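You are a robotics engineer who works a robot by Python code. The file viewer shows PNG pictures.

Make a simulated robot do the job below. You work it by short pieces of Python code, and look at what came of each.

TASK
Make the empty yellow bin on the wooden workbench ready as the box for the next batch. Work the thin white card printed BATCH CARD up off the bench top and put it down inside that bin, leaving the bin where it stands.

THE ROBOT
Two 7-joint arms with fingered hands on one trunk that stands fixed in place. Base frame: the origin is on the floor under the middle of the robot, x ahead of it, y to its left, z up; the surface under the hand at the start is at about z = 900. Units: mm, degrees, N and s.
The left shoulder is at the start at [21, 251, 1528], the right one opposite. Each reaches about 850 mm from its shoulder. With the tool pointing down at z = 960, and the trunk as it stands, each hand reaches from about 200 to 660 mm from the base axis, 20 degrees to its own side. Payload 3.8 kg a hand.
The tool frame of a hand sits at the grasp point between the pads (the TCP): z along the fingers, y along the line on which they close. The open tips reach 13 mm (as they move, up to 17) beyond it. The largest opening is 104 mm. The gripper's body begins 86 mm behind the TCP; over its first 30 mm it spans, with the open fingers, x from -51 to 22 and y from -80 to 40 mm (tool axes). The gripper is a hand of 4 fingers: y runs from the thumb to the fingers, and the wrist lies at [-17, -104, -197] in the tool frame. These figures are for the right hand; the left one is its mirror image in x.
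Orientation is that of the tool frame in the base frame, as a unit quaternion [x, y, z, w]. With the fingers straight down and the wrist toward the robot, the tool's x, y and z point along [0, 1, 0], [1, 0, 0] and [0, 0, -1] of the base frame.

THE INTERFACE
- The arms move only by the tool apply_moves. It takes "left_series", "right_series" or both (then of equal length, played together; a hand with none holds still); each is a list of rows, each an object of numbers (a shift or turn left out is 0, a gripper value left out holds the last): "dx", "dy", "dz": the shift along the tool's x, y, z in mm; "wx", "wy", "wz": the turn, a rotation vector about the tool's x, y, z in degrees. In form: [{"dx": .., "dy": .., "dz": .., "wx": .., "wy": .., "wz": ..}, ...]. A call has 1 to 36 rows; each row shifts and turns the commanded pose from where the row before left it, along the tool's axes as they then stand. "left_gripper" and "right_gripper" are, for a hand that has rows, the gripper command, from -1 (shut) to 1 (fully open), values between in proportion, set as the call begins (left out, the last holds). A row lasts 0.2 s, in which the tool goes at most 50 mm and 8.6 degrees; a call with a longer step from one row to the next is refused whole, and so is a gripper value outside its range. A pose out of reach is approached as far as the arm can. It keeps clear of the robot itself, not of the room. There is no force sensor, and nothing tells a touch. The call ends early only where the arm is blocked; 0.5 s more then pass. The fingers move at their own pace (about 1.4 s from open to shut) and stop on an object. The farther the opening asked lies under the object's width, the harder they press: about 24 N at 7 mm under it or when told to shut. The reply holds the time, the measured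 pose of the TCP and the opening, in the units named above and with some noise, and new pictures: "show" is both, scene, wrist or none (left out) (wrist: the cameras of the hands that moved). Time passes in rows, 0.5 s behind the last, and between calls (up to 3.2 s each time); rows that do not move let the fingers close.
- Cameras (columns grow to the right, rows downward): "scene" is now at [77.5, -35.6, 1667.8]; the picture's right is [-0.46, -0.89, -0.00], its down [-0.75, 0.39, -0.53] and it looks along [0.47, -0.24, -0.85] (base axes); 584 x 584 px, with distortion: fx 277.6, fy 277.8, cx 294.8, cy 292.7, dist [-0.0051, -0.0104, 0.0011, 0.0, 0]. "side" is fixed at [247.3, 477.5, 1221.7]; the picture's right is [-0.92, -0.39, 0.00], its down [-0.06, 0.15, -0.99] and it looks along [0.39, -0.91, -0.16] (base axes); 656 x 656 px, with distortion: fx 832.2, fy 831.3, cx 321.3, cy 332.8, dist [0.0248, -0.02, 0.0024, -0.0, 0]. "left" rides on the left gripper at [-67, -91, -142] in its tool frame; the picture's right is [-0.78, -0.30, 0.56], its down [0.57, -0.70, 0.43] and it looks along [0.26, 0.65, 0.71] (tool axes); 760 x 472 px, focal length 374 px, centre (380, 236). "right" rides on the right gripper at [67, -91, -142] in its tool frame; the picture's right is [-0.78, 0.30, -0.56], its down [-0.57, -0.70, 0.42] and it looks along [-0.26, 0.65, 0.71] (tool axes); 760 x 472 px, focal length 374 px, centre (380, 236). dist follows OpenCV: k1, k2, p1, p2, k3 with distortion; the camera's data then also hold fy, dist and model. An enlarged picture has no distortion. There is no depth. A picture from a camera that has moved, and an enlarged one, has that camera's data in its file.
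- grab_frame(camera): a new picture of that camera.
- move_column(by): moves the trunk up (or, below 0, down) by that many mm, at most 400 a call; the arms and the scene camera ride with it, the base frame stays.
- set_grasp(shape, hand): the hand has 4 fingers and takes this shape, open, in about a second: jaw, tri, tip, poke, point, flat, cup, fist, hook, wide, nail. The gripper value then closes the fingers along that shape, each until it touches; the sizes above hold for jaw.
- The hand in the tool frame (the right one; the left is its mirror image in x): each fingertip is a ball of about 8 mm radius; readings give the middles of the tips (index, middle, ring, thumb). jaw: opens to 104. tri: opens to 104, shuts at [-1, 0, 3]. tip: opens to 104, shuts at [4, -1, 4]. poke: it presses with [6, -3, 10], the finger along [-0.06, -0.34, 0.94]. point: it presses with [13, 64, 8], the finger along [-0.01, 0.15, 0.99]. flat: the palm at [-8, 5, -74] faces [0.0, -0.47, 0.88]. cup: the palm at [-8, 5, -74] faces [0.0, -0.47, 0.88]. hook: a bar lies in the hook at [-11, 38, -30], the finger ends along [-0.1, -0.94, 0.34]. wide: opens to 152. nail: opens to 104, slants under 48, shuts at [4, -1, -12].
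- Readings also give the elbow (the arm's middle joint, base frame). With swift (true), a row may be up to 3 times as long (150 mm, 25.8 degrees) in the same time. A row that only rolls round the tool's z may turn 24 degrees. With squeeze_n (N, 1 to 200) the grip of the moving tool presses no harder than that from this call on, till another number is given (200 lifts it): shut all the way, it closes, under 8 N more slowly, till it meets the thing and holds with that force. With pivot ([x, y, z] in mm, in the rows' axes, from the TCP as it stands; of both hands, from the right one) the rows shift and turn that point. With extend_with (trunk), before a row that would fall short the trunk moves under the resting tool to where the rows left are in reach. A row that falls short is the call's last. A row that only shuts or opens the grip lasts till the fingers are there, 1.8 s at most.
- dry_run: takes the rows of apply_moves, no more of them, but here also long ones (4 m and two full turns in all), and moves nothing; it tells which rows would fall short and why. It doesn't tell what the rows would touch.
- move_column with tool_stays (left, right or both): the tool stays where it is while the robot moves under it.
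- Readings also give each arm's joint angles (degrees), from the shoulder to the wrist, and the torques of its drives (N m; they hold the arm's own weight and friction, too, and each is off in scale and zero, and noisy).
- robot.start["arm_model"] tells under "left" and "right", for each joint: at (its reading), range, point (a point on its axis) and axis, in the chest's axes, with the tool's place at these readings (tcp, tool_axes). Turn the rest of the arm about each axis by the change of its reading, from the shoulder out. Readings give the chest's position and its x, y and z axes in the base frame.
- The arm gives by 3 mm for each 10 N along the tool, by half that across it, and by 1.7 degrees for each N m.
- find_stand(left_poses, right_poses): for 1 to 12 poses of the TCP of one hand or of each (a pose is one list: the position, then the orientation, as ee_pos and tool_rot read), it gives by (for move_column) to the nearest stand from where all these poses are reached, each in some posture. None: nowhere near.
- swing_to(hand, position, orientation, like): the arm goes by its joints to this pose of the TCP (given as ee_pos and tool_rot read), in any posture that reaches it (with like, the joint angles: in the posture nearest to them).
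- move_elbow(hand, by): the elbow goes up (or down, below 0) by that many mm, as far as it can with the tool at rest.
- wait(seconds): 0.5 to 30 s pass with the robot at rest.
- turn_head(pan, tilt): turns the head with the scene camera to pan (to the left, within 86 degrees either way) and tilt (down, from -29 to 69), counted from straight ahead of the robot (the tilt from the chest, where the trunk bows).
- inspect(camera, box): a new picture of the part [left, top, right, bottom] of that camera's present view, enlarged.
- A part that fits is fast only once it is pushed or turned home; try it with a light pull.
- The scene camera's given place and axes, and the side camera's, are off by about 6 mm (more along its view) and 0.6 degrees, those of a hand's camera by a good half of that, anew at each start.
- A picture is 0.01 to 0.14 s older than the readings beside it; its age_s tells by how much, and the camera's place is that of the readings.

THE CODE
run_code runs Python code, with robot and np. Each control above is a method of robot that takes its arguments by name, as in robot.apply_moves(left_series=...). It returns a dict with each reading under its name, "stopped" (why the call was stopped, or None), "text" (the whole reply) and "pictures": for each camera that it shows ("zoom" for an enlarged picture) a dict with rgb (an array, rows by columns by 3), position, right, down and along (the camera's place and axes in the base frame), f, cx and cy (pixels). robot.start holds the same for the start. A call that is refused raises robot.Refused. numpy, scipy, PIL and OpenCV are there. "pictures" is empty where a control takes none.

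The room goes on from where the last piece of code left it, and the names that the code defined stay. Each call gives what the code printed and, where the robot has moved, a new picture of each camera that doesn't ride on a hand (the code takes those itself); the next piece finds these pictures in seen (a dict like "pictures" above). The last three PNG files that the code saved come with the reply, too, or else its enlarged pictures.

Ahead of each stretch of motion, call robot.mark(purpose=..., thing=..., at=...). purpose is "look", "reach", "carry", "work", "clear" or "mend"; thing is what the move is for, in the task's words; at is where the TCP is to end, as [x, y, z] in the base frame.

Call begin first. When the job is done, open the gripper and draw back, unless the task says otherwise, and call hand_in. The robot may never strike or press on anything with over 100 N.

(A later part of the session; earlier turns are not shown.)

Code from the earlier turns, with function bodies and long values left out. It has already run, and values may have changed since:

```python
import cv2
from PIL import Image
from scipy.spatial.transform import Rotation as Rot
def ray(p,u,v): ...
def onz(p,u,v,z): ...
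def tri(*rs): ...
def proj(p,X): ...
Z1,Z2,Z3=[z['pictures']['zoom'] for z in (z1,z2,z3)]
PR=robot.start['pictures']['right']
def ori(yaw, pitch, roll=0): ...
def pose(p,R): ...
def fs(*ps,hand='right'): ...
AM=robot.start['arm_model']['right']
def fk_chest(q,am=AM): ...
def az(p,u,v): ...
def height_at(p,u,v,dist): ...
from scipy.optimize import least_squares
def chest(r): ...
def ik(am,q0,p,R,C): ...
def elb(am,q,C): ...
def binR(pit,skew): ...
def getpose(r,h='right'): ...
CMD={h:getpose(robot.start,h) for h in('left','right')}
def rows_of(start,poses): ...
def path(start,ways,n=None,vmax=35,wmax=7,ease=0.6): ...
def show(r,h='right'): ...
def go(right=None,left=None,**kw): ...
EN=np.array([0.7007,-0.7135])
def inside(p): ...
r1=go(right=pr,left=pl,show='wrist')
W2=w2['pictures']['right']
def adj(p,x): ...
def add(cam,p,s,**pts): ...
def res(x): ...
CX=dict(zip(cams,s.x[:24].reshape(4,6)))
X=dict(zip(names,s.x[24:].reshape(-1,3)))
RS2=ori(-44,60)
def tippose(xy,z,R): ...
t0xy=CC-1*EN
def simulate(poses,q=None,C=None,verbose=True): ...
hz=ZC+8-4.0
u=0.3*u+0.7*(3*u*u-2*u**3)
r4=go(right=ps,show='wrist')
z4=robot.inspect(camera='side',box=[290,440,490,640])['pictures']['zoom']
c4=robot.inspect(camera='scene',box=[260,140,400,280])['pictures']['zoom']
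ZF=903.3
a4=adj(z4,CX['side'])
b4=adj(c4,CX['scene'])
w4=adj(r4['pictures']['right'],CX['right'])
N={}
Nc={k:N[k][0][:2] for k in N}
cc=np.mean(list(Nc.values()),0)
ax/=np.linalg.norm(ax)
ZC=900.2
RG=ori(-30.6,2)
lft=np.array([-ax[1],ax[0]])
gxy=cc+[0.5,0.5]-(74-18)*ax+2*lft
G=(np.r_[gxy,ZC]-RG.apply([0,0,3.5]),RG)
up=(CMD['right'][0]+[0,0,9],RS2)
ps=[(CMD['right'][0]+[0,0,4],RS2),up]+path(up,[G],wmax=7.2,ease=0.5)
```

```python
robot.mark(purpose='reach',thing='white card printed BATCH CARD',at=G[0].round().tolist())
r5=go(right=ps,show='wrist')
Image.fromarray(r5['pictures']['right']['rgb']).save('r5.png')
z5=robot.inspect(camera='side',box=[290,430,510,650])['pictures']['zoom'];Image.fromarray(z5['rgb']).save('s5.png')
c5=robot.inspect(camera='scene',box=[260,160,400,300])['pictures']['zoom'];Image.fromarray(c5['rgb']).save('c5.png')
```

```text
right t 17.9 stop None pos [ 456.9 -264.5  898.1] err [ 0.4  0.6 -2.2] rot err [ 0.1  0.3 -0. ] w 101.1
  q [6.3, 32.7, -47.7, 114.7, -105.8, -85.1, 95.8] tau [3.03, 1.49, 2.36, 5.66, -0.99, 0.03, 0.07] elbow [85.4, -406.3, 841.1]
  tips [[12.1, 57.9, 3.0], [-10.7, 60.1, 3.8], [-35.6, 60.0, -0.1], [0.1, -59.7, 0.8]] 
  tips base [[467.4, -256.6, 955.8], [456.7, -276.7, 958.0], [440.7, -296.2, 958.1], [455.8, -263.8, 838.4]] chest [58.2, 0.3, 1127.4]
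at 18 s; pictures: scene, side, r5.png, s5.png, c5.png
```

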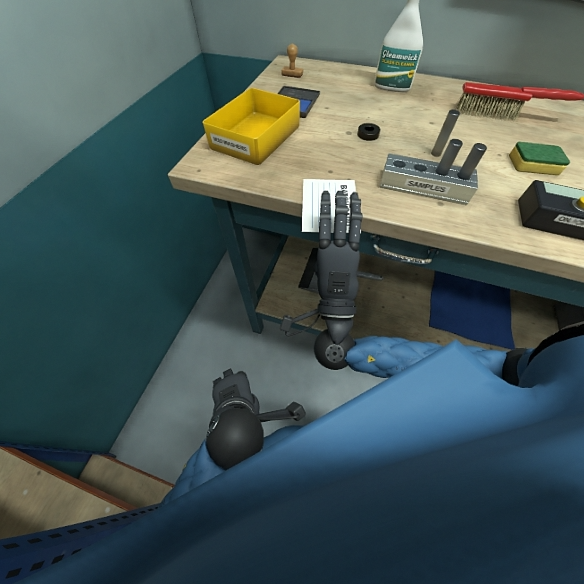

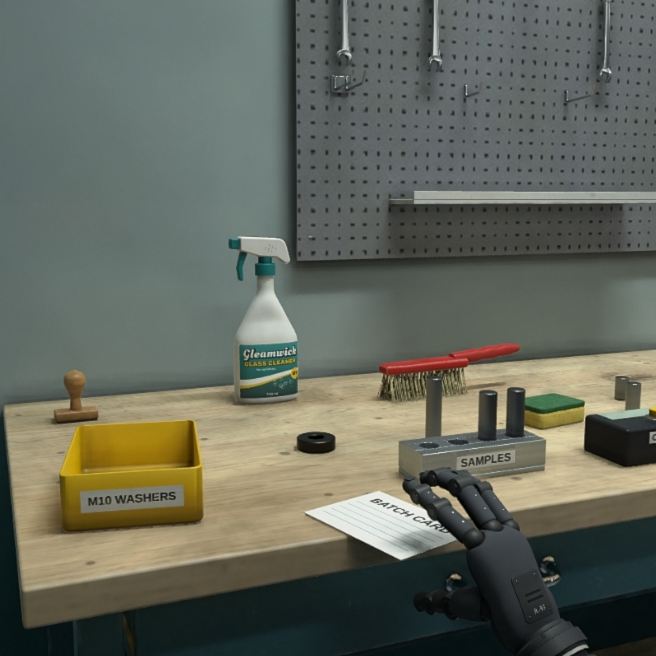

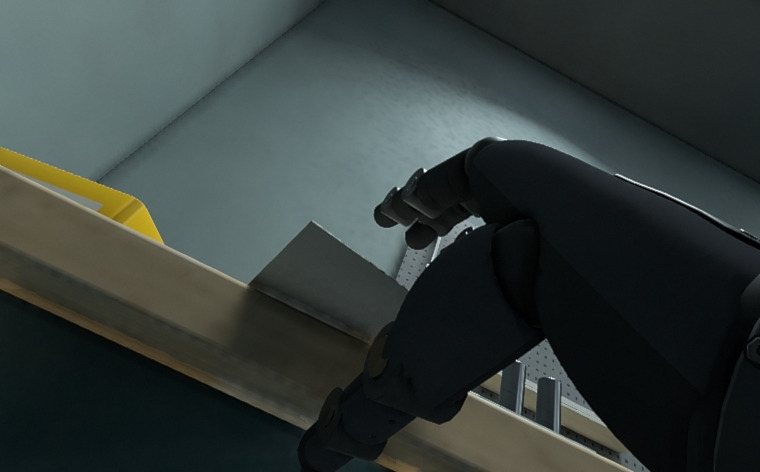

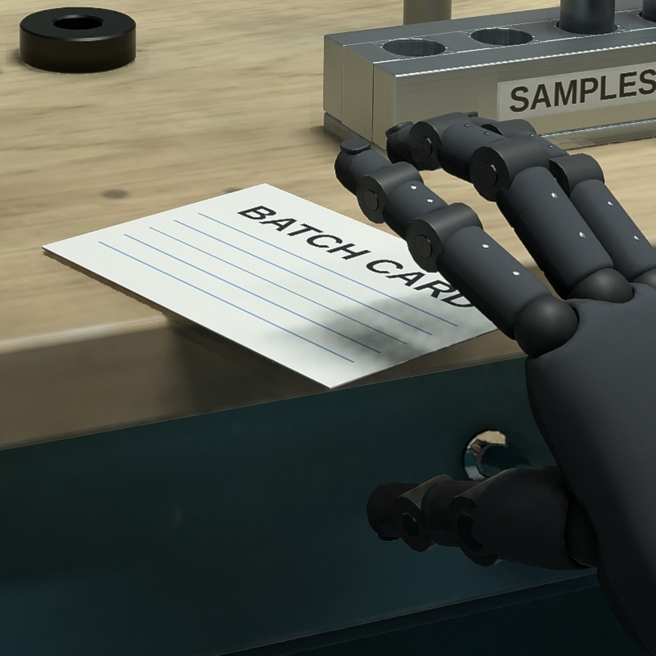

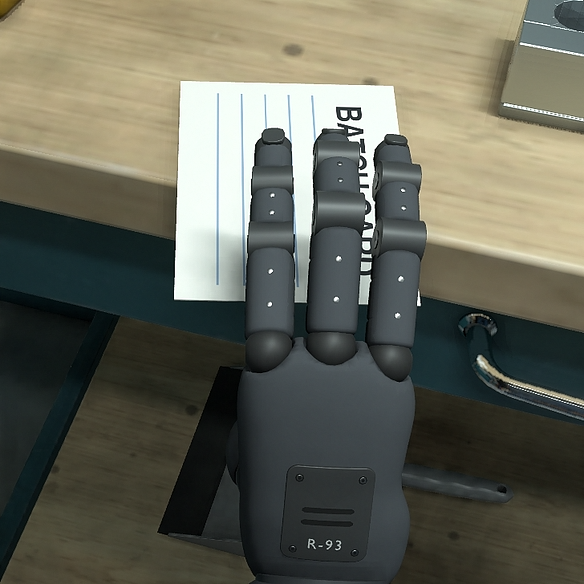

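```python
a5=adj(z5,CX['side']);b5=adj(c5,CX['scene']);w5=adj(r5['pictures']['right'],CX['right'])
N={}
N['A']=tri(ray(a5,41,248),ray(b5,180,81))
N['B']=tri(ray(a5,265,183),ray(b5,394,85))
N['D']=tri(ray(a5,331,387),ray(b5,174,299),ray(w5,312,220))
N['C']=(onz(b5,421,306,ZF),)
for k in 'ABCD':print(k,N[k],inside(N[k][0]))
Nc={k:N[k][0][:2] for k in N}
cc=np.mean(list(Nc.values()),0);ax=(Nc['A']+Nc['B']-Nc['C']-Nc['D']);ax/=np.linalg.norm(ax)
print(cc,inside(cc),np.degrees(np.arctan2(ax[1],ax[0])),inside(cc-74*ax))
p,R=getpose(r5)
for k in 'ABCD':print(k,R.inv().apply(N[k][0]-[0,0,2.8]-p))
print('D by hand cam on z=900.2', onz(w5,312,220,900.2), onz(r5['pictures']['right'],312,220,900.2))
```

```text
A (array([ 588.5, -281.9,  903.1]), [0.0, 0.0]) 72.7203313780685
B (array([ 537.8, -375.2,  902.9]), [0.2, 0.2]) 103.75109701362233
C (array([ 407. , -301.5,  903.3]),) -40.5009366581668
D (array([ 459.4, -210.7,  902.9]), [0.7, 0.8, 0.7]) -68.57995653409571
[ 498.2 -292.3] 16.8476337998571 -29.13232941593434 -54.14884168455691
A [ 51.4   6.6 122.2]
B [-54.6   6.6 125.6]
C [-57.1   1.5 -24.5]
D [ 47.7   1.1 -25.1]
D by hand cam on z=900.2 [ 456.1 -209.2  900.2] [ 461.1 -207.9  900.2]
at 18 s; pictures: none, as the robot has not moved
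```

```python
G2=(CMD['right'][0]+RG.apply([-2,0,-8])+[0,0,2.3],RG)
ps=path(CMD['right'],[G2],n=3)+[G2]*5
robot.mark(purpose='reach',thing='white card printed BATCH CARD',at=G2[0].round().tolist())
r6=go(right=ps,right_gripper=-1,squeeze_n=12,show='wrist')
Image.fromarray(r6['pictures']['right']['rgb']).save('r6.png')
z6=robot.inspect(camera='side',box=[290,430,510,650])['pictures']['zoom'];Image.fromarray(z6['rgb']).save('s6.png')
c6=robot.inspect(camera='scene',box=[260,160,400,300])['pictures']['zoom'];Image.fromarray(c6['rgb']).save('c6.png')
```

```text
right t 20.6 stop None pos [ 448.1 -262.2  901.4] err [-0.5  0.5 -1.5] rot err [ 0.3  0.1 -0. ] w 25.2
  q [5.4, 32.8, -48.1, 116.3, -106.4, -85.4, 94.7] tau [2.5, 2.03, 2.21, 5.36, -1.11, -0.01, 0.13] elbow [79.9, -409.2, 841.0]
  tips [[8.6, 14.6, 4.1], [-10.5, 19.9, 4.0], [-30.5, 19.7, -0.1], [0.0, -23.4, 3.0]] 
  tips base [[456.5, -257.2, 915.8], [446.9, -273.7, 921.1], [433.2, -288.8, 921.1], [449.9, -263.3, 877.9]] chest [58.2, 0.3, 1127.4]
at 21 s; pictures: scene, side, r6.png, s6.png, c6.png
```

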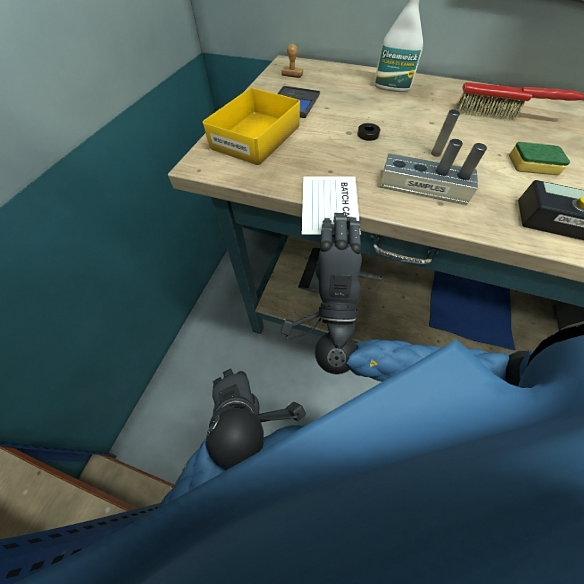

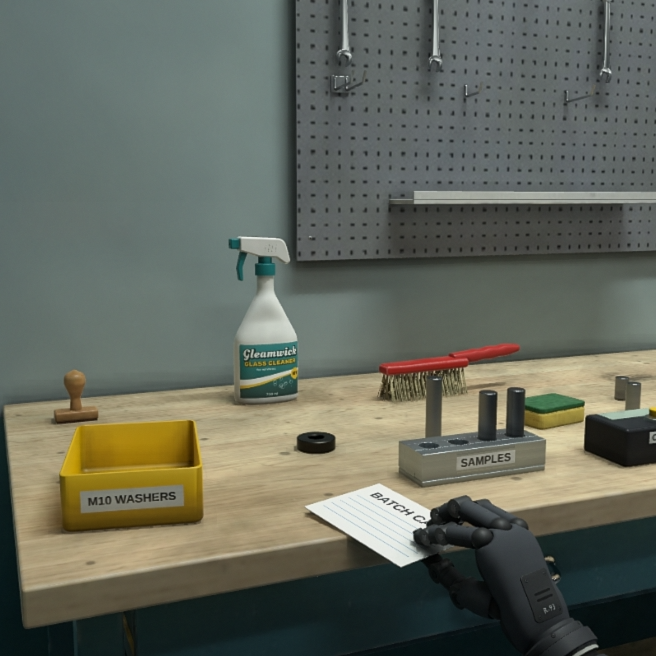

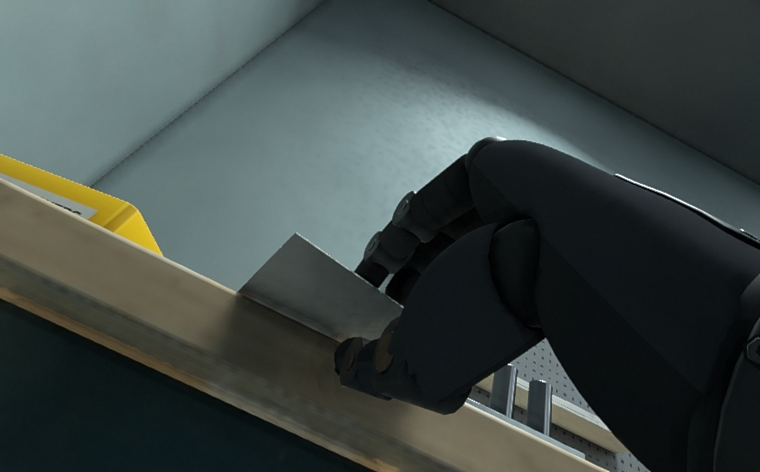

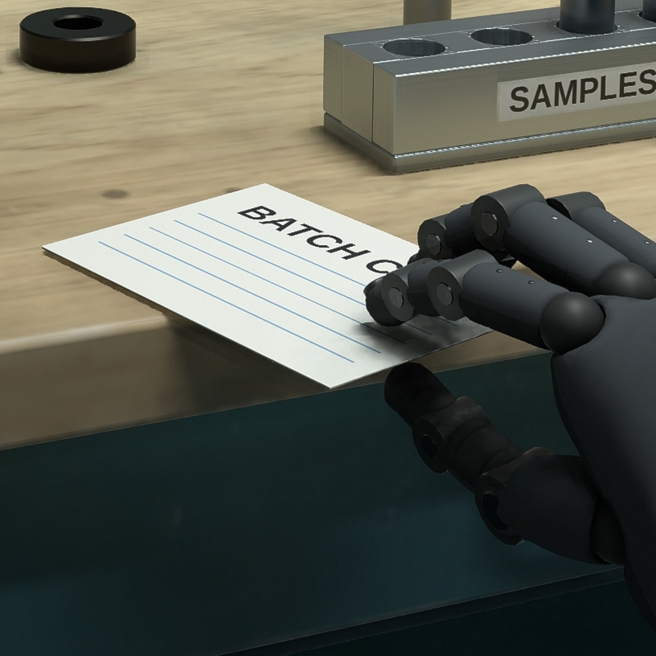

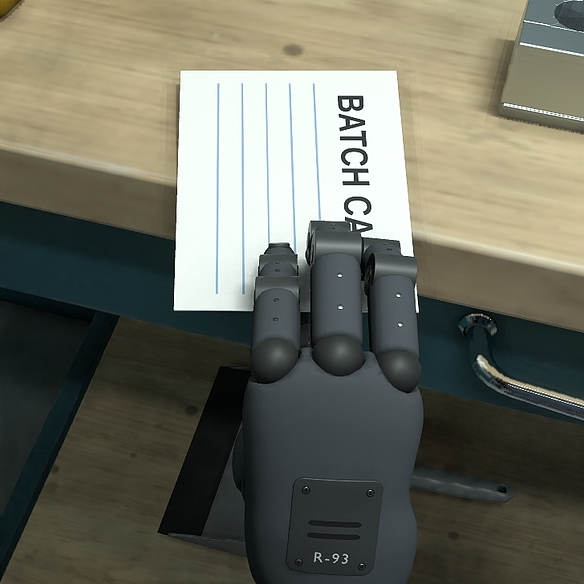

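```python
g=robot.grab_frame(camera='right');print(g['text']);Image.fromarray(g['pictures']['right']['rgb']).save('r7.png')
z7=robot.inspect(camera='side',box=[290,430,510,650])['pictures']['zoom'];Image.fromarray(z7['rgb']).save('s7.png')
c7=robot.inspect(camera='scene',box=[260,160,400,300])['pictures']['zoom'];Image.fromarray(c7['rgb']).save('c7.png')
print(robot.dry_run(right_series=[{'dx':0}])['text'])
```

```text
taken
every row is in reach
right fingertips at the last pose, as now bent (base frame): [[456.0, -257.0, 907.0], [447.0, -273.0, 913.0], [434.0, -287.0, 911.0], [451.0, -262.0, 888.0]]
at 21 s; pictures: scene, side, r7.png, s7.png, c7.png
```

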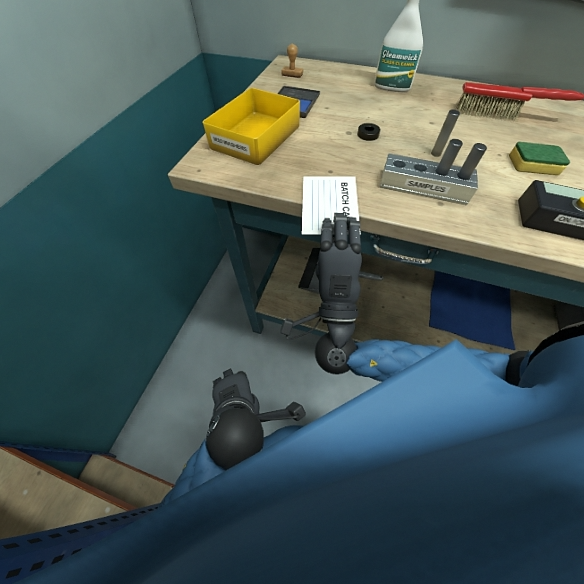

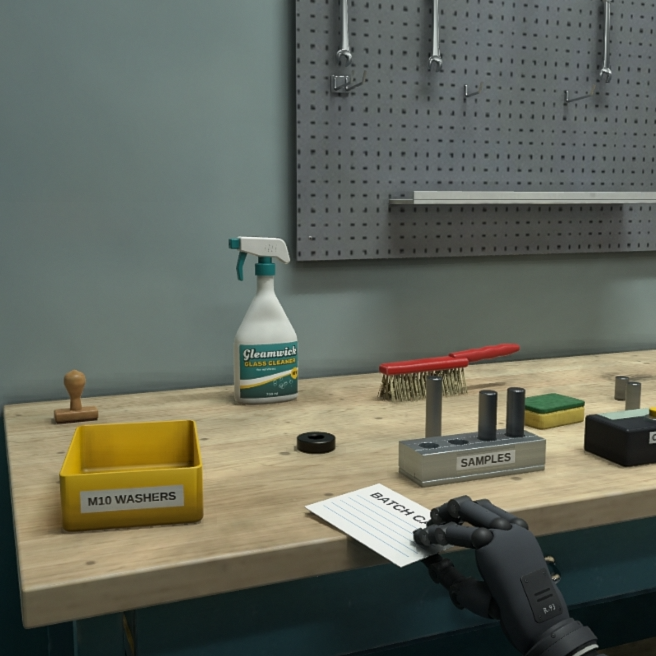

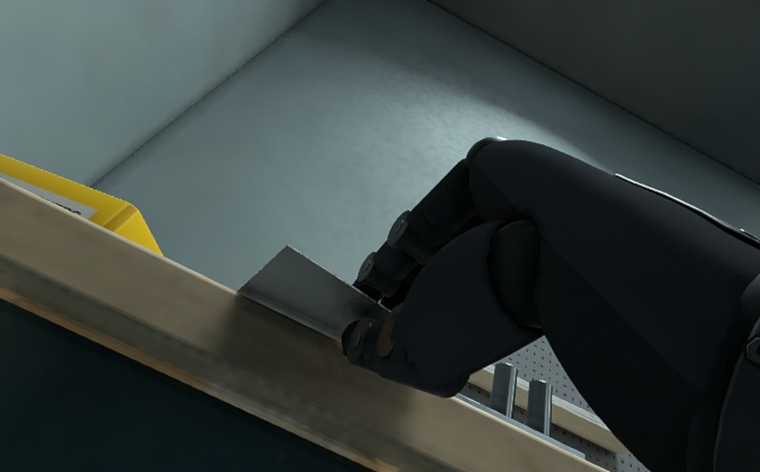

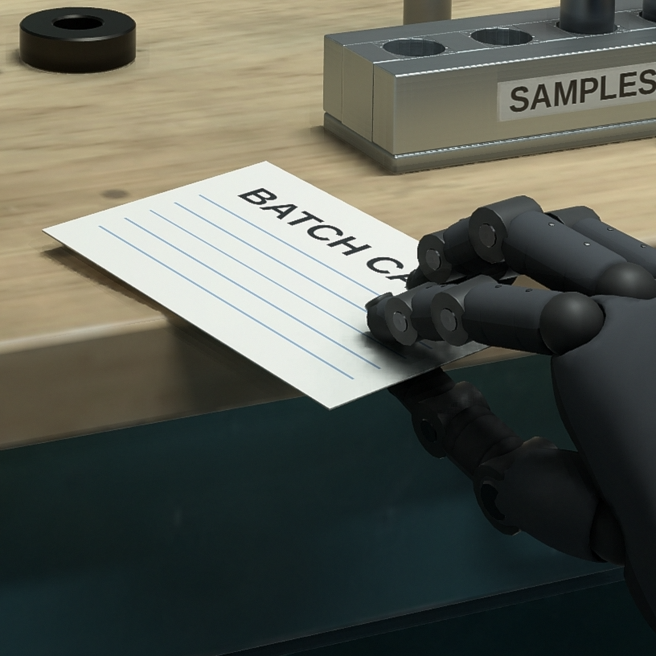

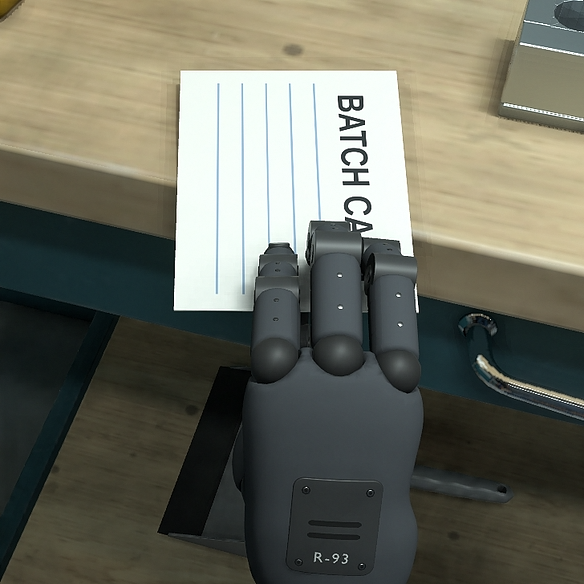

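```python
robot.mark(purpose='reach',thing='white card printed BATCH CARD',at=G2[0].round().tolist())
r7=go(right=[G2]*3,right_gripper=-1,show='wrist')
Image.fromarray(r7['pictures']['right']['rgb']).save('r7.png')
z7=robot.inspect(camera='side',box=[290,430,510,650])['pictures']['zoom'];Image.fromarray(z7['rgb']).save('s7.png')
c7=robot.inspect(camera='scene',box=[260,160,400,300])['pictures']['zoom'];Image.fromarray(c7['rgb']).save('c7.png')
```

```text
right t 22.4 stop None pos [ 448.3 -261.5  901.1] err [-0.3  1.2 -1.8] rot err [ 0.2  0.2 -0.1] w 0.0
  q [5.5, 32.7, -48.1, 116.1, -106.5, -85.4, 94.6] tau [2.56, 1.62, 1.93, 5.27, -0.83, 0.1, 0.15] elbow [80.1, -405.4, 839.7]
  tips [[7.3, 3.7, 4.1], [-11.6, 3.9, 2.3], [-29.5, 2.4, 1.1], [-0.1, -11.6, 2.3]] 
  tips base [[455.7, -257.3, 904.6], [444.6, -272.7, 904.9], [434.4, -287.5, 903.5], [449.8, -262.5, 889.4]] chest [58.1, 0.3, 1127.4]
at 22 s; pictures: scene, side, r7.png, s7.png, c7.png
```

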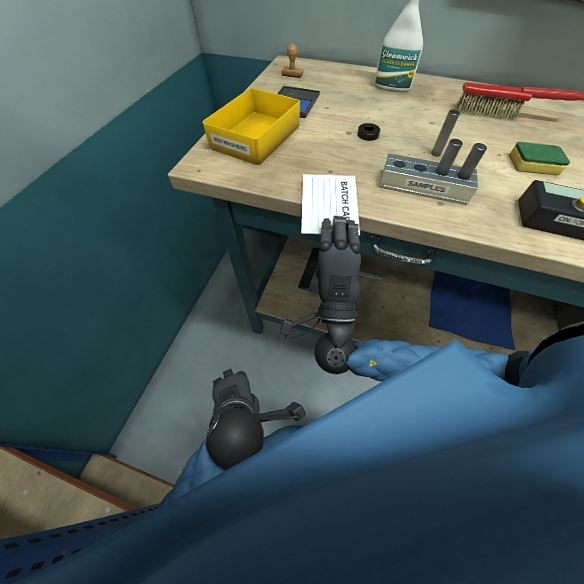

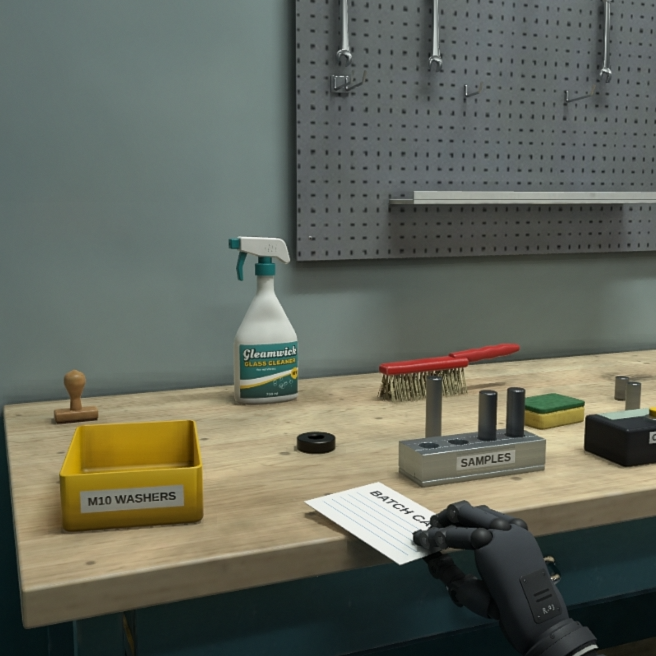

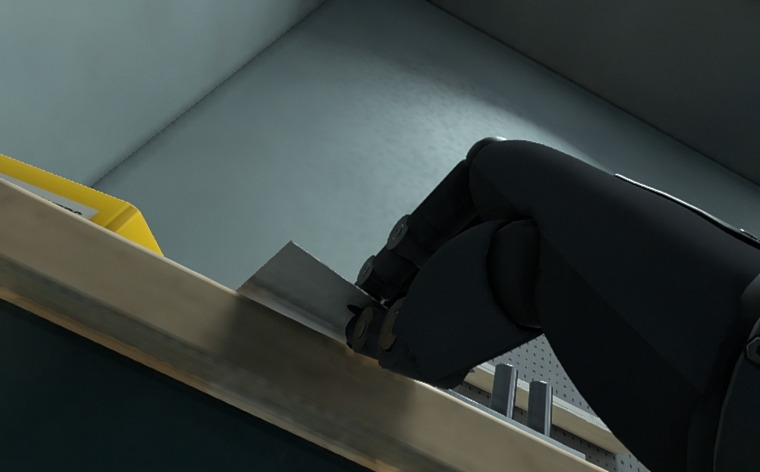

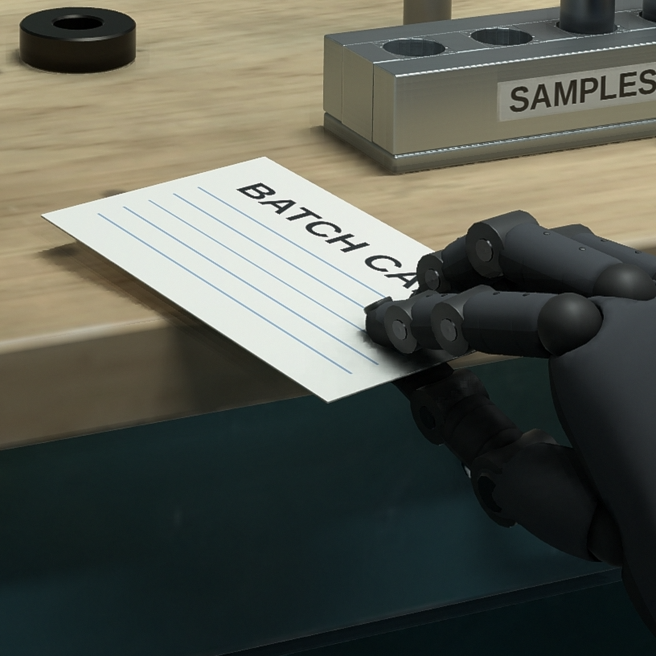

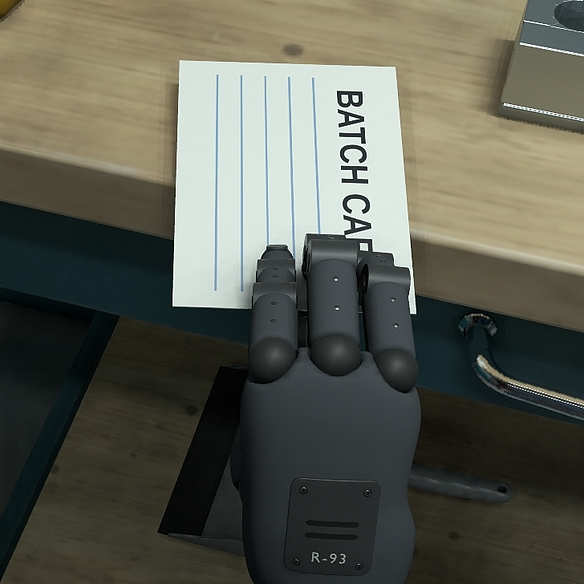

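```python
M1=(np.array([560,-255,1025.]),ori(-40,14))
ps=path(CMD['right'],[(CMD['right'][0]+[2,0,35],RG),M1],vmax=22,ease=0.7)
q=simulate(ps,r7['right_joint angles'],chest(r7))
d=robot.dry_run(right_series=rows_of(CMD['right'],ps))['text'];print(d)
if d.startswith('every row'):
    robot.mark(purpose='carry',thing='white card printed BATCH CARD',at=M1[0].tolist())
    r8=go(right=ps,show='wrist')
    Image.fromarray(r8['pictures']['right']['rgb']).save('r8.png')
    z8=robot.inspect(camera='side',box=[180,310,440,570])['pictures']['zoom'];Image.fromarray(z8['rgb']).save('s8.png')
    c8=robot.inspect(camera='scene',box=[190,20,390,220])['pictures']['zoom'];Image.fromarray(c8['rgb']).save('c8.png')
```

```text
[ 448.7 -262.7  911.1] [   6.   33.  -47.  117. -106.  -85.   94.] 0.0 elbow [  81. -407.  844.] -193 wrist [ 267. -175.  814.] -228
[ 449.4 -262.7  924.3] [   6.   34.  -47.  120. -105.  -84.   92.] 0.0 elbow [  83. -409.  845.] -191 wrist [ 268. -175.  827.] -228
[ 450.7 -262.7  939.2] [   6.   34.  -46.  122. -104.  -83.   89.] 0.0 elbow [  85. -410.  846.] -188 wrist [ 269. -175.  843.] -227
[ 454.9 -262.5  954.4] [   7.   33.  -45.  125. -101.  -82.   84.] 0.0 elbow [  90. -404.  843.] -189 wrist [ 273. -169.  864.] -229
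[ 463.9 -261.9  970.3] [  9.  31. -44. 127. -97. -81.  79.] 0.0 elbow [ 101. -395.  838.] -188 wrist [ 283. -162.  886.] -227
[ 477.8 -261.   985.4] [ 12.  28. -43. 128. -94. -80.  74.] 0.0 elbow [ 116. -382.  834.] -187 wrist [ 297. -155.  908.] -222
[ 495.3 -259.7  998.7] [ 16.  25. -41. 128. -90. -79.  69.] 0.0 elbow [ 136. -367.  831.] -183 wrist [ 315. -148.  928.] -214
[ 514.8 -258.3 1009.5] [ 20.  22. -40. 126. -86. -78.  65.] 0.0 elbow [ 157. -353.  830.] -180 wrist [ 336. -142.  944.] -204
[ 533.9 -256.9 1017.3] [ 23.  20. -39. 124. -83. -78.  63.] 0.0 elbow [ 176. -339.  832.] -176 wrist [ 356. -136.  958.] -194
[ 549.8 -255.7 1022.4] [ 26.  18. -38. 121. -82. -78.  61.] 0.0 elbow [ 191. -329.  834.] -172 wrist [ 373. -132.  967.] -186
[ 560. -255. 1025.] [ 28.  17. -37. 119. -81. -78.  60.] 0.0 elbow [ 200. -323.  836.] -170 wrist [ 383. -129.  972.] -180
every row is in reach
right fingertips at the last pose, as now bent (base frame): [[569.0, -251.0, 1027.0], [556.0, -263.0, 1027.0], [543.0, -277.0, 1027.0], [561.0, -253.0, 1013.0]]
right t 25.1 stop None pos [ 562.2 -252.2 1023.2] err [ 2.2  2.8 -1.8] rot err [0.2 0.2 0.1] w 0.0
  q [27.4, 15.2, -37.3, 119.3, -81.3, -77.3, 59.9] tau [7.05, 0.04, 2.27, 5.06, -0.95, 0.67, 0.08] elbow [203.4, -317.6, 834.0]
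  tips [[7.1, 2.5, 3.2], [-11.6, 3.9, 2.3], [-30.3, 2.1, 0.0], [-0.1, -11.6, 2.3]] 
  tips base [[569.6, -249.1, 1024.9], [557.2, -263.2, 1026.4], [543.2, -275.8, 1025.2], [561.7, -251.9, 1011.4]] chest [58.7, 0.7, 1127.6]
at 25 s; pictures: scene, side, r8.png, s8.png, c8.png
```

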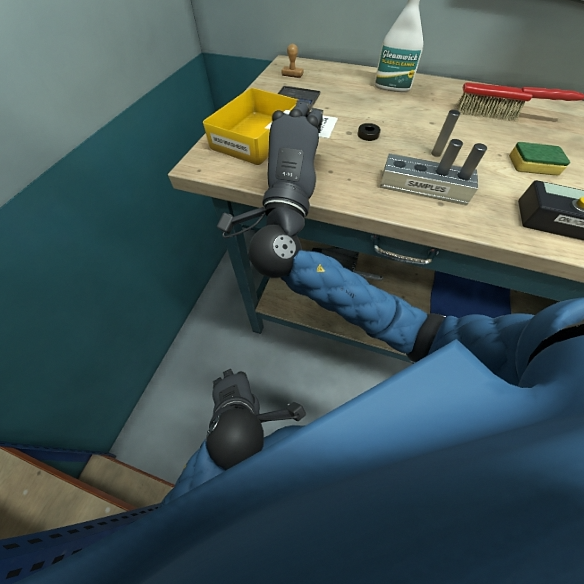

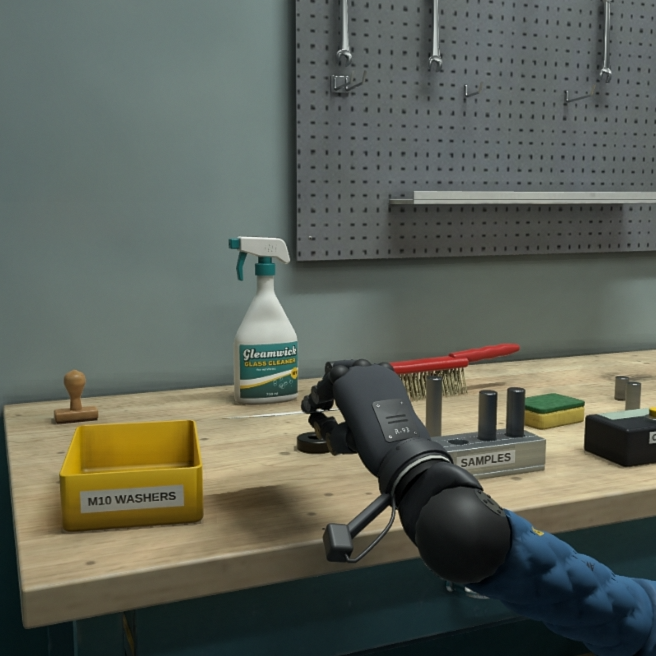

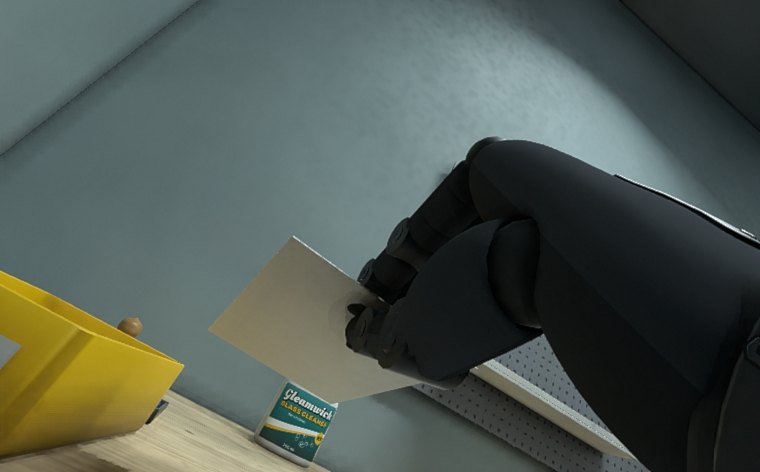

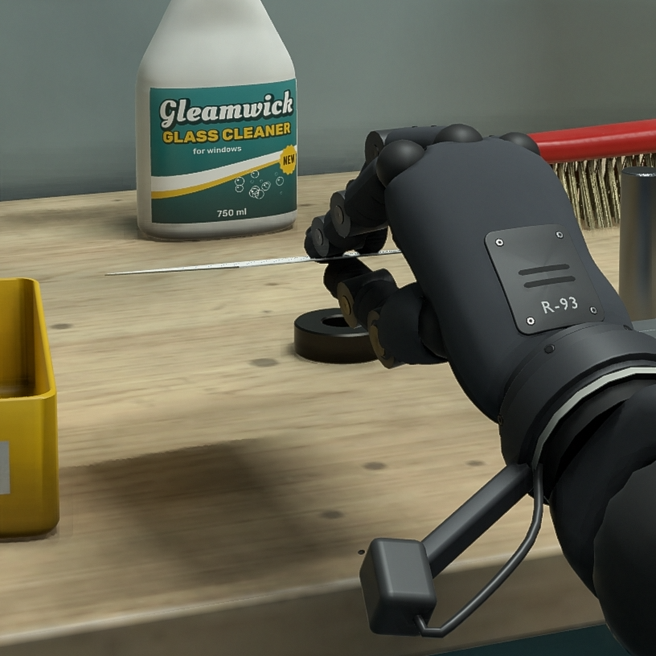

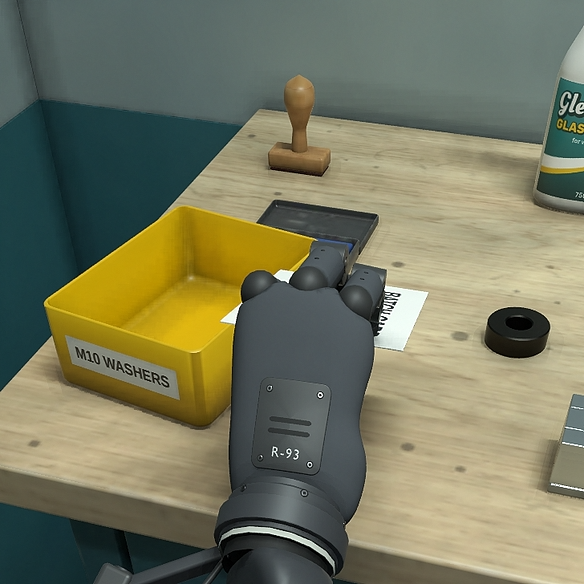

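```python
a8=adj(z8,CX['side']);b8=adj(c8,CX['scene']);w8=adj(r8['pictures']['right'],CX['right'])
CM={'A':[52.5,0,148],'B':[-52.5,0,148],'C':[-52.5,0,0],'D':[52.5,0,0]}
p8,R8=getpose(r8)
def fitcard(ob,p,R,x0=None):
    def f(x):
        Rc=Rot.from_rotvec(x[3:],degrees=True)
        return np.concatenate([(proj(c,p+R.apply(x[:3]+Rc.apply(CM[k])))-uv)/s for c,k,uv,s in ob])
    s=least_squares(f,[-3,-4,-17,0,0,0] if x0 is None else x0);return s.x,s.fun
xh,e=fitcard([(w8,'A',(208,329),1),(w8,'D',(292,236),1),(w8,'B',(328,404),1.5),(a8,'A',(106,275),2),(b8,'D',(221,322),2),(b8,'C',(404,350),2),(b8,'B',(429,291),2),(b8,'A',(281,270),3)],p8,R8)
print(xh,e)
# bin rim with the new views
obsb={'b1':[(b8,45,303)],'b2':[(b8,181,206)],'b4':[(b8,198,352),(w8,77,329)],'b3':[(w8,184,364)]}
for k,o in obsb.items():
    print(k,X[k],[ (proj(c,X[k])-[u,v]).round(1) for c,u,v in o])
zb2=robot.inspect(camera='scene',box=[195,80,305,170])['pictures']['zoom'];Image.fromarray(zb2['rgb']).save('b8.png')
zt2=robot.inspect(camera='side',box=[290,380,390,480])['pictures']['zoom'];Image.fromarray(zt2['rgb']).save('t8.png')
zw2=robot.inspect(camera='right',box=[300,200,560,420])['pictures']['zoom'];Image.fromarray(zw2['rgb']).save('w8.png')
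```

```text
[ -1.3  -1.9 -13.    0.6   0.1   1.9] [ 1.6  0.3  0.6  0.9  1.6 -1.  -3.   1.1 -0.4 -0.9 -1.3 -0.1 -0.7  1.4 -0.1  0.3]
b1 [ 786.  -145.2  961.9] [array([-0.4, -1.4])]
b2 [ 887.2 -293.8  962. ] [array([-2.1, -0.6])]
b4 [ 671.4 -218.3  962.1] [array([-1.9,  0.8]), array([24.7, -1.4])]
b3 [ 774.6 -371.9  962. ] [array([ 5.8, -0.8])]
at 25 s; pictures: b8.png, t8.png, w8.png
```

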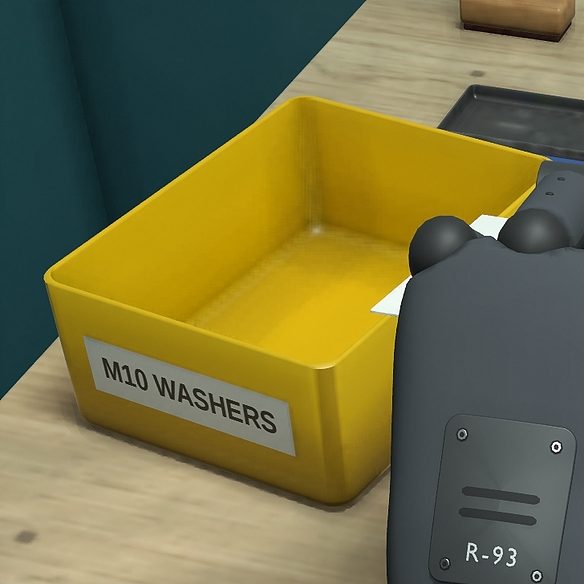

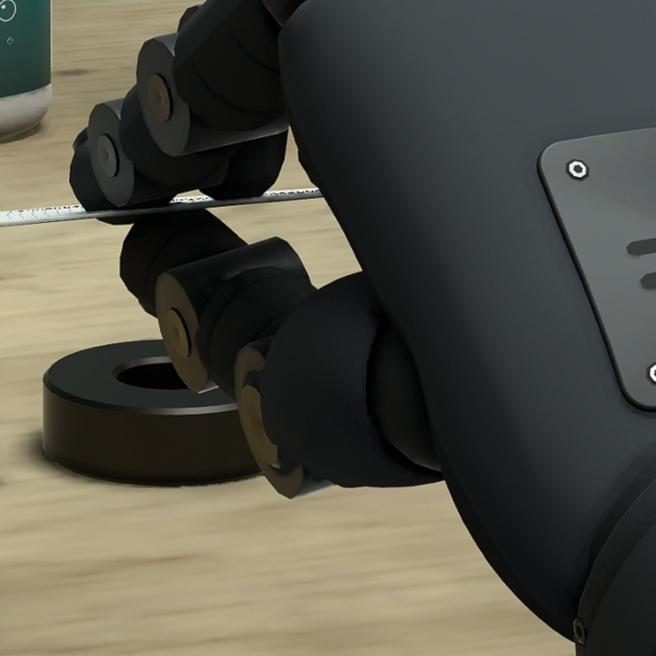

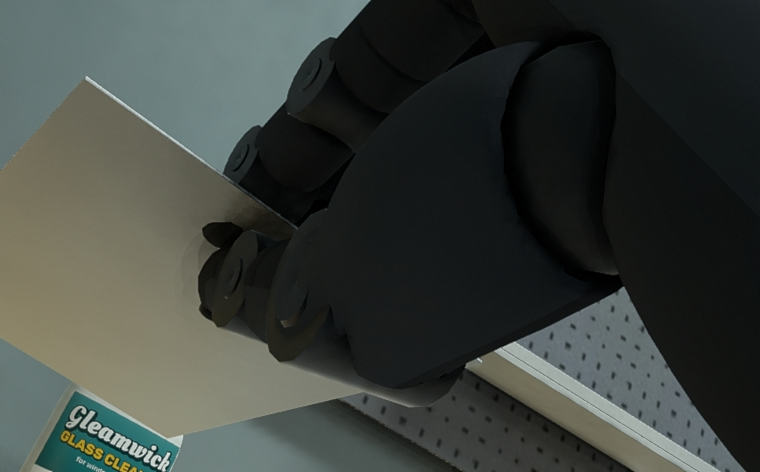

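```python
at2=adj(zt2,CX['side']);aw2=adj(zw2,CX['right']);ab2=adj(zb2,CX['scene'])
for n,a,b in [('distal',(178,330),(233,277)),('middle',(258,420),(292,305)),('idxdip',(108,153),(238,158)),('idxpip',(160,95),(312,72))]:
    P,e=tri(ray(at2,*a),ray(aw2,*b));print(n,R8.inv().apply(P-p8),e)
# outline of the thumb underside on the plane x=0 of the tool
def ontool(c,u,v,p,R,x=0):
    o,d=ray(c,u,v);o=R.inv().apply(o-p);d=R.inv().apply(d);return o+d*(x-o[0])/d[0]
for uv in [(121,270),(197,390),(292,497),(370,487),(440,481)]:print(uv,ontool(at2,*uv,p8,R8,5))
BA=np.array([np.cos(np.radians(-55.9)),np.sin(np.radians(-55.9))]);BL=np.array([-BA[1],BA[0]])
bc=np.mean([X[k][:2] for k in('b1','b2','b3','b4')],0)
def binco(P):d=np.array(P)[:2]-bc;return np.round([d@BA,d@BL],1)
ZR=962.0
for n,c,uvs in [('near',ab2,[(60,289),(305,364)]),('left',ab2,[(50,268),(283,101)]),('far',ab2,[(315,97),(535,155)]),('right',ab2,[(348,356),(398,314)]),
   ('near',adj(Z3,CX['side']),[(175,241),(490,222)]),('left',adj(Z3,CX['side']),[(152,232),(191,124)]),('far',adj(Z3,CX['side']),[(215,114),(470,102)]),('right',adj(Z3,CX['side']),[(493,110),(510,208)]),
   ('near',adj(PR,CX['right']),[(225,5),(226,55)]),('right',adj(PR,CX['right']),[(240,70),(350,105)]),('far',adj(PR,CX['right']),[(347,50),(357,98)]),('left',adj(PR,CX['right']),[(250,3),(338,40)]),
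   ('right',adj(W2,CX['right']),[(175,58),(310,98)])]:
    print(n,[binco(onz(c,u,v,ZR)).tolist() for u,v in uvs])
print('bottom',[binco(onz(ab2,u,v,903)).tolist() for u,v in [(90,428),(310,497)]],'inner floor corner',binco(onz(ab2,316,231,906)))
im=r8['pictures']['right']['rgb'].copy()
cv2.polylines(im,[np.array([proj(w8,X[k]) for k in('b1','b2','b3','b4')]).astype(np.int32)],True,(255,0,0),1);Image.fromarray(im).save('ov.png')
```

```text
distal [  7.4 -19.5 -14. ] [0.2, 0.2]
middle [  8.1 -32.3 -39.8] [0.6, 0.6]
idxdip [ 14.2   7.2 -10.3] [0.6, 0.6]
idxpip [ 17.   15.  -36.8] [0.0, 0.0]
(121, 270) [  5.  -10.7   7.8]
(197, 390) [  5.  -28.6 -13.5]
(292, 497) [  5.  -43.6 -40.2]
(370, 487) [  5.  -41.7 -64.2]
(440, 481) [  5.  -40.5 -84.6]
near [[-95.8, 55.4], [-94.0, -59.1]]
left [[-84.9, 69.1], [83.4, 69.8]]
far [[93.8, 59.3], [93.6, -55.4]]
right [[-81.5, -70.3], [-46.9, -71.2]]
near [[-94.7, 59.5], [-95.2, -60.4]]
left [[-81.7, 69.3], [77.6, 68.9]]
far [[93.5, 59.4], [91.9, -59.2]]
right [[74.9, -69.4], [-78.6, -69.1]]
near [[-97.9, 37.2], [-99.5, -58.7]]
right [[-83.3, -77.0], [77.8, -75.7]]
far [[95.6, 50.8], [94.3, -55.5]]
left [[-63.0, 64.5], [81.3, 66.9]]
right [[-84.7, -65.1], [79.5, -63.1]]
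bottom [[-94.3, 60.4], [-90.1, -50.0]] inner floor corner [89.7 64.2]
at 25 s; pictures: ov.png
```

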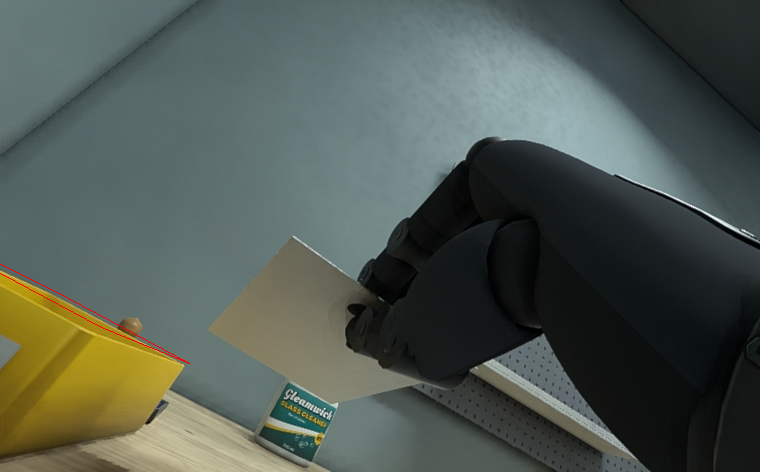

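```python
ZB=903.0
bc_=bc+np.array([1.5,-0.5])
def W(s,l,h): return np.r_[bc_+s*BA+l*BL,ZB+h]
def slh(P): d=np.array(P)[...,:2]-bc_;return np.stack([d@BA,d@BL,np.array(P)[...,2]-ZB],-1)
Rh=Rot.from_rotvec(xh[3:],degrees=True);oh=xh[:3]+[0,-2.4,0]
FAR=oh+Rh.apply([0,0,148])
def cardpose(s,h,theta,yaw=-55.9):
    R=ori(yaw,theta)*Rh.inv();return (W(s,0,h)-R.apply(FAR),R)
P1=cardpose(83,1.5,37)
Pm=cardpose(55,42,35)
Pa=cardpose(12,88,25,-53)
CMD['right']=M1
ps=path(M1,[Pa,Pm,P1],vmax=24,ease=0.85)
TH_SHUT=[([0,-11.6,2.3],9),([0,-22,-14],10.5),([0,-35,-40],13),([0,-31,-78],15)]
TH_OPEN=[([0,-60,1],10),([0,-52,-16],10.5),([0,-39,-45],13),([0,-25,-80],15)]
def rimclear(P,model):
    out=[]
    for c,rad in model:
        s,l,h=slh(P[0]+P[1].apply(c))
        ds=max(abs(s+93.3)-1.3,0);dl=max(abs(l)-69.5,0)
        d1=np.linalg.norm([ds,dl,max(h-56,0)])
        d2=np.linalg.norm([max(abs(s)-94.5,0),max(abs(abs(l)-68.3)-1.3,0),max(h-56,0)])
        out.append(round(min(d1,d2)-rad))
    return out
q=np.array(r8['right_joint angles']);C8=chest(r8)
for P in ps:
    q,e=ik(AM,q,*P,C8)
    cor=slh(P[0]+P[1].apply(oh+Rh.apply([CM['A'],CM['B']])))
    print(P[0],'A,B',cor.round().tolist(),'thumb',rimclear(P,TH_SHUT),'cam',slh(P[0]+P[1].apply([67,-91,-142])).round(),q.round(),round(e,1),round(inside(elb(AM,q,C8))))
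print(robot.dry_run(right_series=rows_of(CMD['right'],ps))['text'])
```

```text
[ 565. -249. 1027.] A,B [[-17.0, -90.0, 87.0], [10.0, -191.0, 83.0]] thumb [115, 121, 136, 165] cam [-301. -153.   71.] [ 28.  15. -37. 118. -81. -77.  60.] 0.0 -174
[ 574.1 -238.5 1030.6] A,B [[-20.0, -78.0, 89.0], [6.0, -179.0, 86.0]] thumb [107, 113, 128, 159] cam [-304. -138.   76.] [ 30.  12. -38. 116. -81. -78.  59.] 0.0 -176
[ 586.7 -225.4 1034.9] A,B [[-23.0, -62.0, 92.0], [1.0, -164.0, 89.0]] thumb [97, 104, 120, 153] cam [-309. -117.   82.] [ 33.   9. -38. 112. -82. -79.  58.] 0.0 -179
[ 601.9 -211.5 1039.5] A,B [[-26.0, -44.0, 94.0], [-3.0, -146.0, 91.0]] thumb [89, 96, 113, 147] cam [-312.  -94.   89.] [ 36.   6. -38. 107. -82. -79.  57.] 0.0 -181
[ 619.  -198.6 1043.7] A,B [[-26.0, -25.0, 96.0], [-5.0, -128.0, 93.0]] thumb [83, 90, 107, 142] cam [-313.  -69.   96.] [ 39.   2. -38. 102. -83. -80.  57.] 0.0 -183
[ 637.1 -187.7 1047.2] A,B [[-24.0, -7.0, 97.0], [-6.0, -110.0, 94.0]] thumb [81, 87, 103, 139] cam [-312.  -44.  103.] [ 43.  -1. -38.  96. -83. -81.  58.] 0.0 -185
[ 655.6 -179.6 1049.6] A,B [[-19.0, 10.0, 96.0], [-4.0, -94.0, 94.0]] thumb [81, 86, 101, 137] cam [-308.  -21.  108.] [ 46.  -4. -37.  90. -83. -82.  59.] 0.0 -186
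[ 673.9 -174.4 1051.1] A,B [[-13.0, 24.0, 95.0], [0.0, -80.0, 93.0]] thumb [79, 84, 99, 134] cam [-302.    2.  113.] [ 50.  -6. -36.  83. -82. -83.  61.] 0.0 -186
[ 691.5 -171.7 1051.8] A,B [[-4.0, 37.0, 93.0], [5.0, -68.0, 92.0]] thumb [77, 81, 95, 130] cam [-294.   23.  117.] [ 54.  -8. -34.  76. -82. -83.  62.] 0.0 -186
[ 708.1 -170.7 1052. ] A,B [[4.0, 47.0, 90.0], [11.0, -57.0, 89.0]] thumb [75, 78, 91, 125] cam [-284.   41.  121.] [ 57. -10. -33.  69. -82. -84.  64.] 0.0 -185
[ 723.3 -172.8 1051. ] A,B [[14.0, 56.0, 84.0], [18.0, -49.0, 84.0]] thumb [72, 74, 85, 120] cam [-274.   57.  127.] [ 61. -12. -31.  63. -81. -84.  66.] 0.0 -185
[ 736.8 -187.7 1043. ] A,B [[30.0, 56.0, 69.0], [33.0, -49.0, 68.0]] thumb [64, 62, 71, 104] cam [-254.   62.  129.] [ 63. -12. -28.  59. -78. -84.  67.] 0.0 -180
[ 747.8 -205.5 1032. ] A,B [[48.0, 54.0, 51.0], [49.0, -51.0, 51.0]] thumb [58, 52, 55, 87] cam [-232.   64.  127.] [ 65. -12. -26.  56. -76. -83.  68.] 0.0 -173
[ 755.9 -217.4 1021.7] A,B [[60.0, 53.0, 37.0], [60.0, -52.0, 37.0]] thumb [56, 46, 44, 74] cam [-217.   66.  123.] [ 66. -11. -24.  53. -74. -82.  69.] 0.0 -169
[ 761.9 -225.9 1011. ] A,B [[69.0, 53.0, 25.0], [69.0, -52.0, 25.0]] thumb [56, 42, 34, 61] cam [-207.   66.  114.] [ 66. -11. -24.  51. -74. -81.  71.] 0.0 -165
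[ 766.2 -232.2 1001. ] A,B [[76.0, 53.0, 14.0], [76.0, -52.0, 14.0]] thumb [56, 40, 25, 50] cam [-199.   66.  106.] [ 66. -10. -23.  49. -74. -80.  73.] 0.0 -163
[ 768.8 -236.5  993.5] A,B [[81.0, 53.0, 6.0], [81.0, -52.0, 6.0]] thumb [58, 39, 20, 42] cam [-194.   66.   99.] [ 66. -10. -23.  48. -73. -79.  74.] 0.0 -161
[ 770.  -238.6  989.3] A,B [[83.0, 52.0, 1.0], [83.0, -53.0, 1.0]] thumb [59, 40, 18, 37] cam [-192.   66.   96.] [ 66. -10. -23.  47. -73. -79.  74.] 0.0 -161
every row is in reach
right fingertips at the last pose, as now bent (base frame): [[779.0, -237.0, 988.0], [764.0, -246.0, 991.0], [747.0, -255.0, 991.0], [768.0, -234.0, 978.0]]
at 25 s; pictures: scene, side
```

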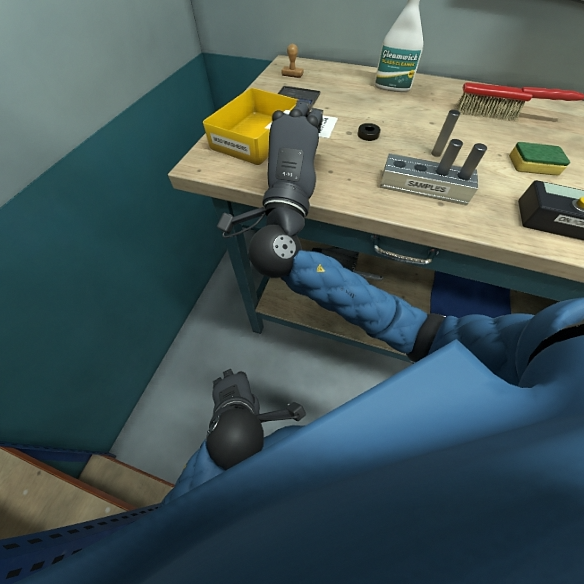

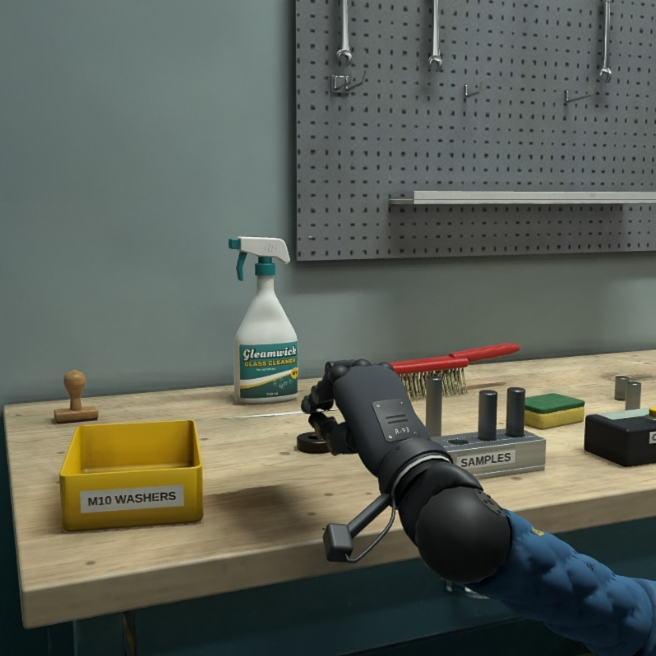

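```python
off=np.array([-1.2,-1.6,1.5])
P1=cardpose(82,1.0,36.5)
sh=lambda P:(P[0]+off,P[1])
ps=path(M1,[sh(Pa),sh(Pm),sh(P1)],vmax=24,ease=0.85)
robot.mark(purpose='carry',thing='white card printed BATCH CARD',at=P1[0].round().tolist())
r9=go(right=ps,show='wrist')
print('far edge',slh(getpose(r9)[0]+getpose(r9)[1].apply(FAR)),'thumb',rimclear(getpose(r9),TH_SHUT))
Image.fromarray(r9['pictures']['right']['rgb']).save('r9.png')
z9=robot.inspect(camera='side',box=[20,310,260,550])['pictures']['zoom'];Image.fromarray(z9['rgb']).save('s9.png')
c9=robot.inspect(camera='scene',box=[180,55,310,185])['pictures']['zoom'];Image.fromarray(c9['rgb']).save('c9.png')
```

```text
right t 29.5 stop None pos [ 769.1 -236.6  988. ] err [ 1.2  2.2 -1.4] rot err [-0.  0.  0.] w 0.0
  q [72.4, -0.7, -49.7, 48.7, -47.7, -90.6, 80.1] tau [14.03, -1.02, 2.21, 4.49, -1.41, 0.25, 0.12] elbow [373.0, -222.6, 1000.2]
  tips [[6.7, 2.0, 3.4], [-11.6, 3.9, 2.3], [-29.7, 2.8, 0.1], [0.3, -12.0, 2.8]] 
  tips base [[776.8, -236.0, 987.4], [762.1, -246.6, 990.1], [745.9, -255.1, 991.0], [766.3, -232.7, 976.6]] chest [60.1, -0.9, 1126.6]
far edge [81.6  0.5  1.2] thumb [56, 37, 15, 36]
at 30 s; pictures: scene, side, r9.png, s9.png, c9.png
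```

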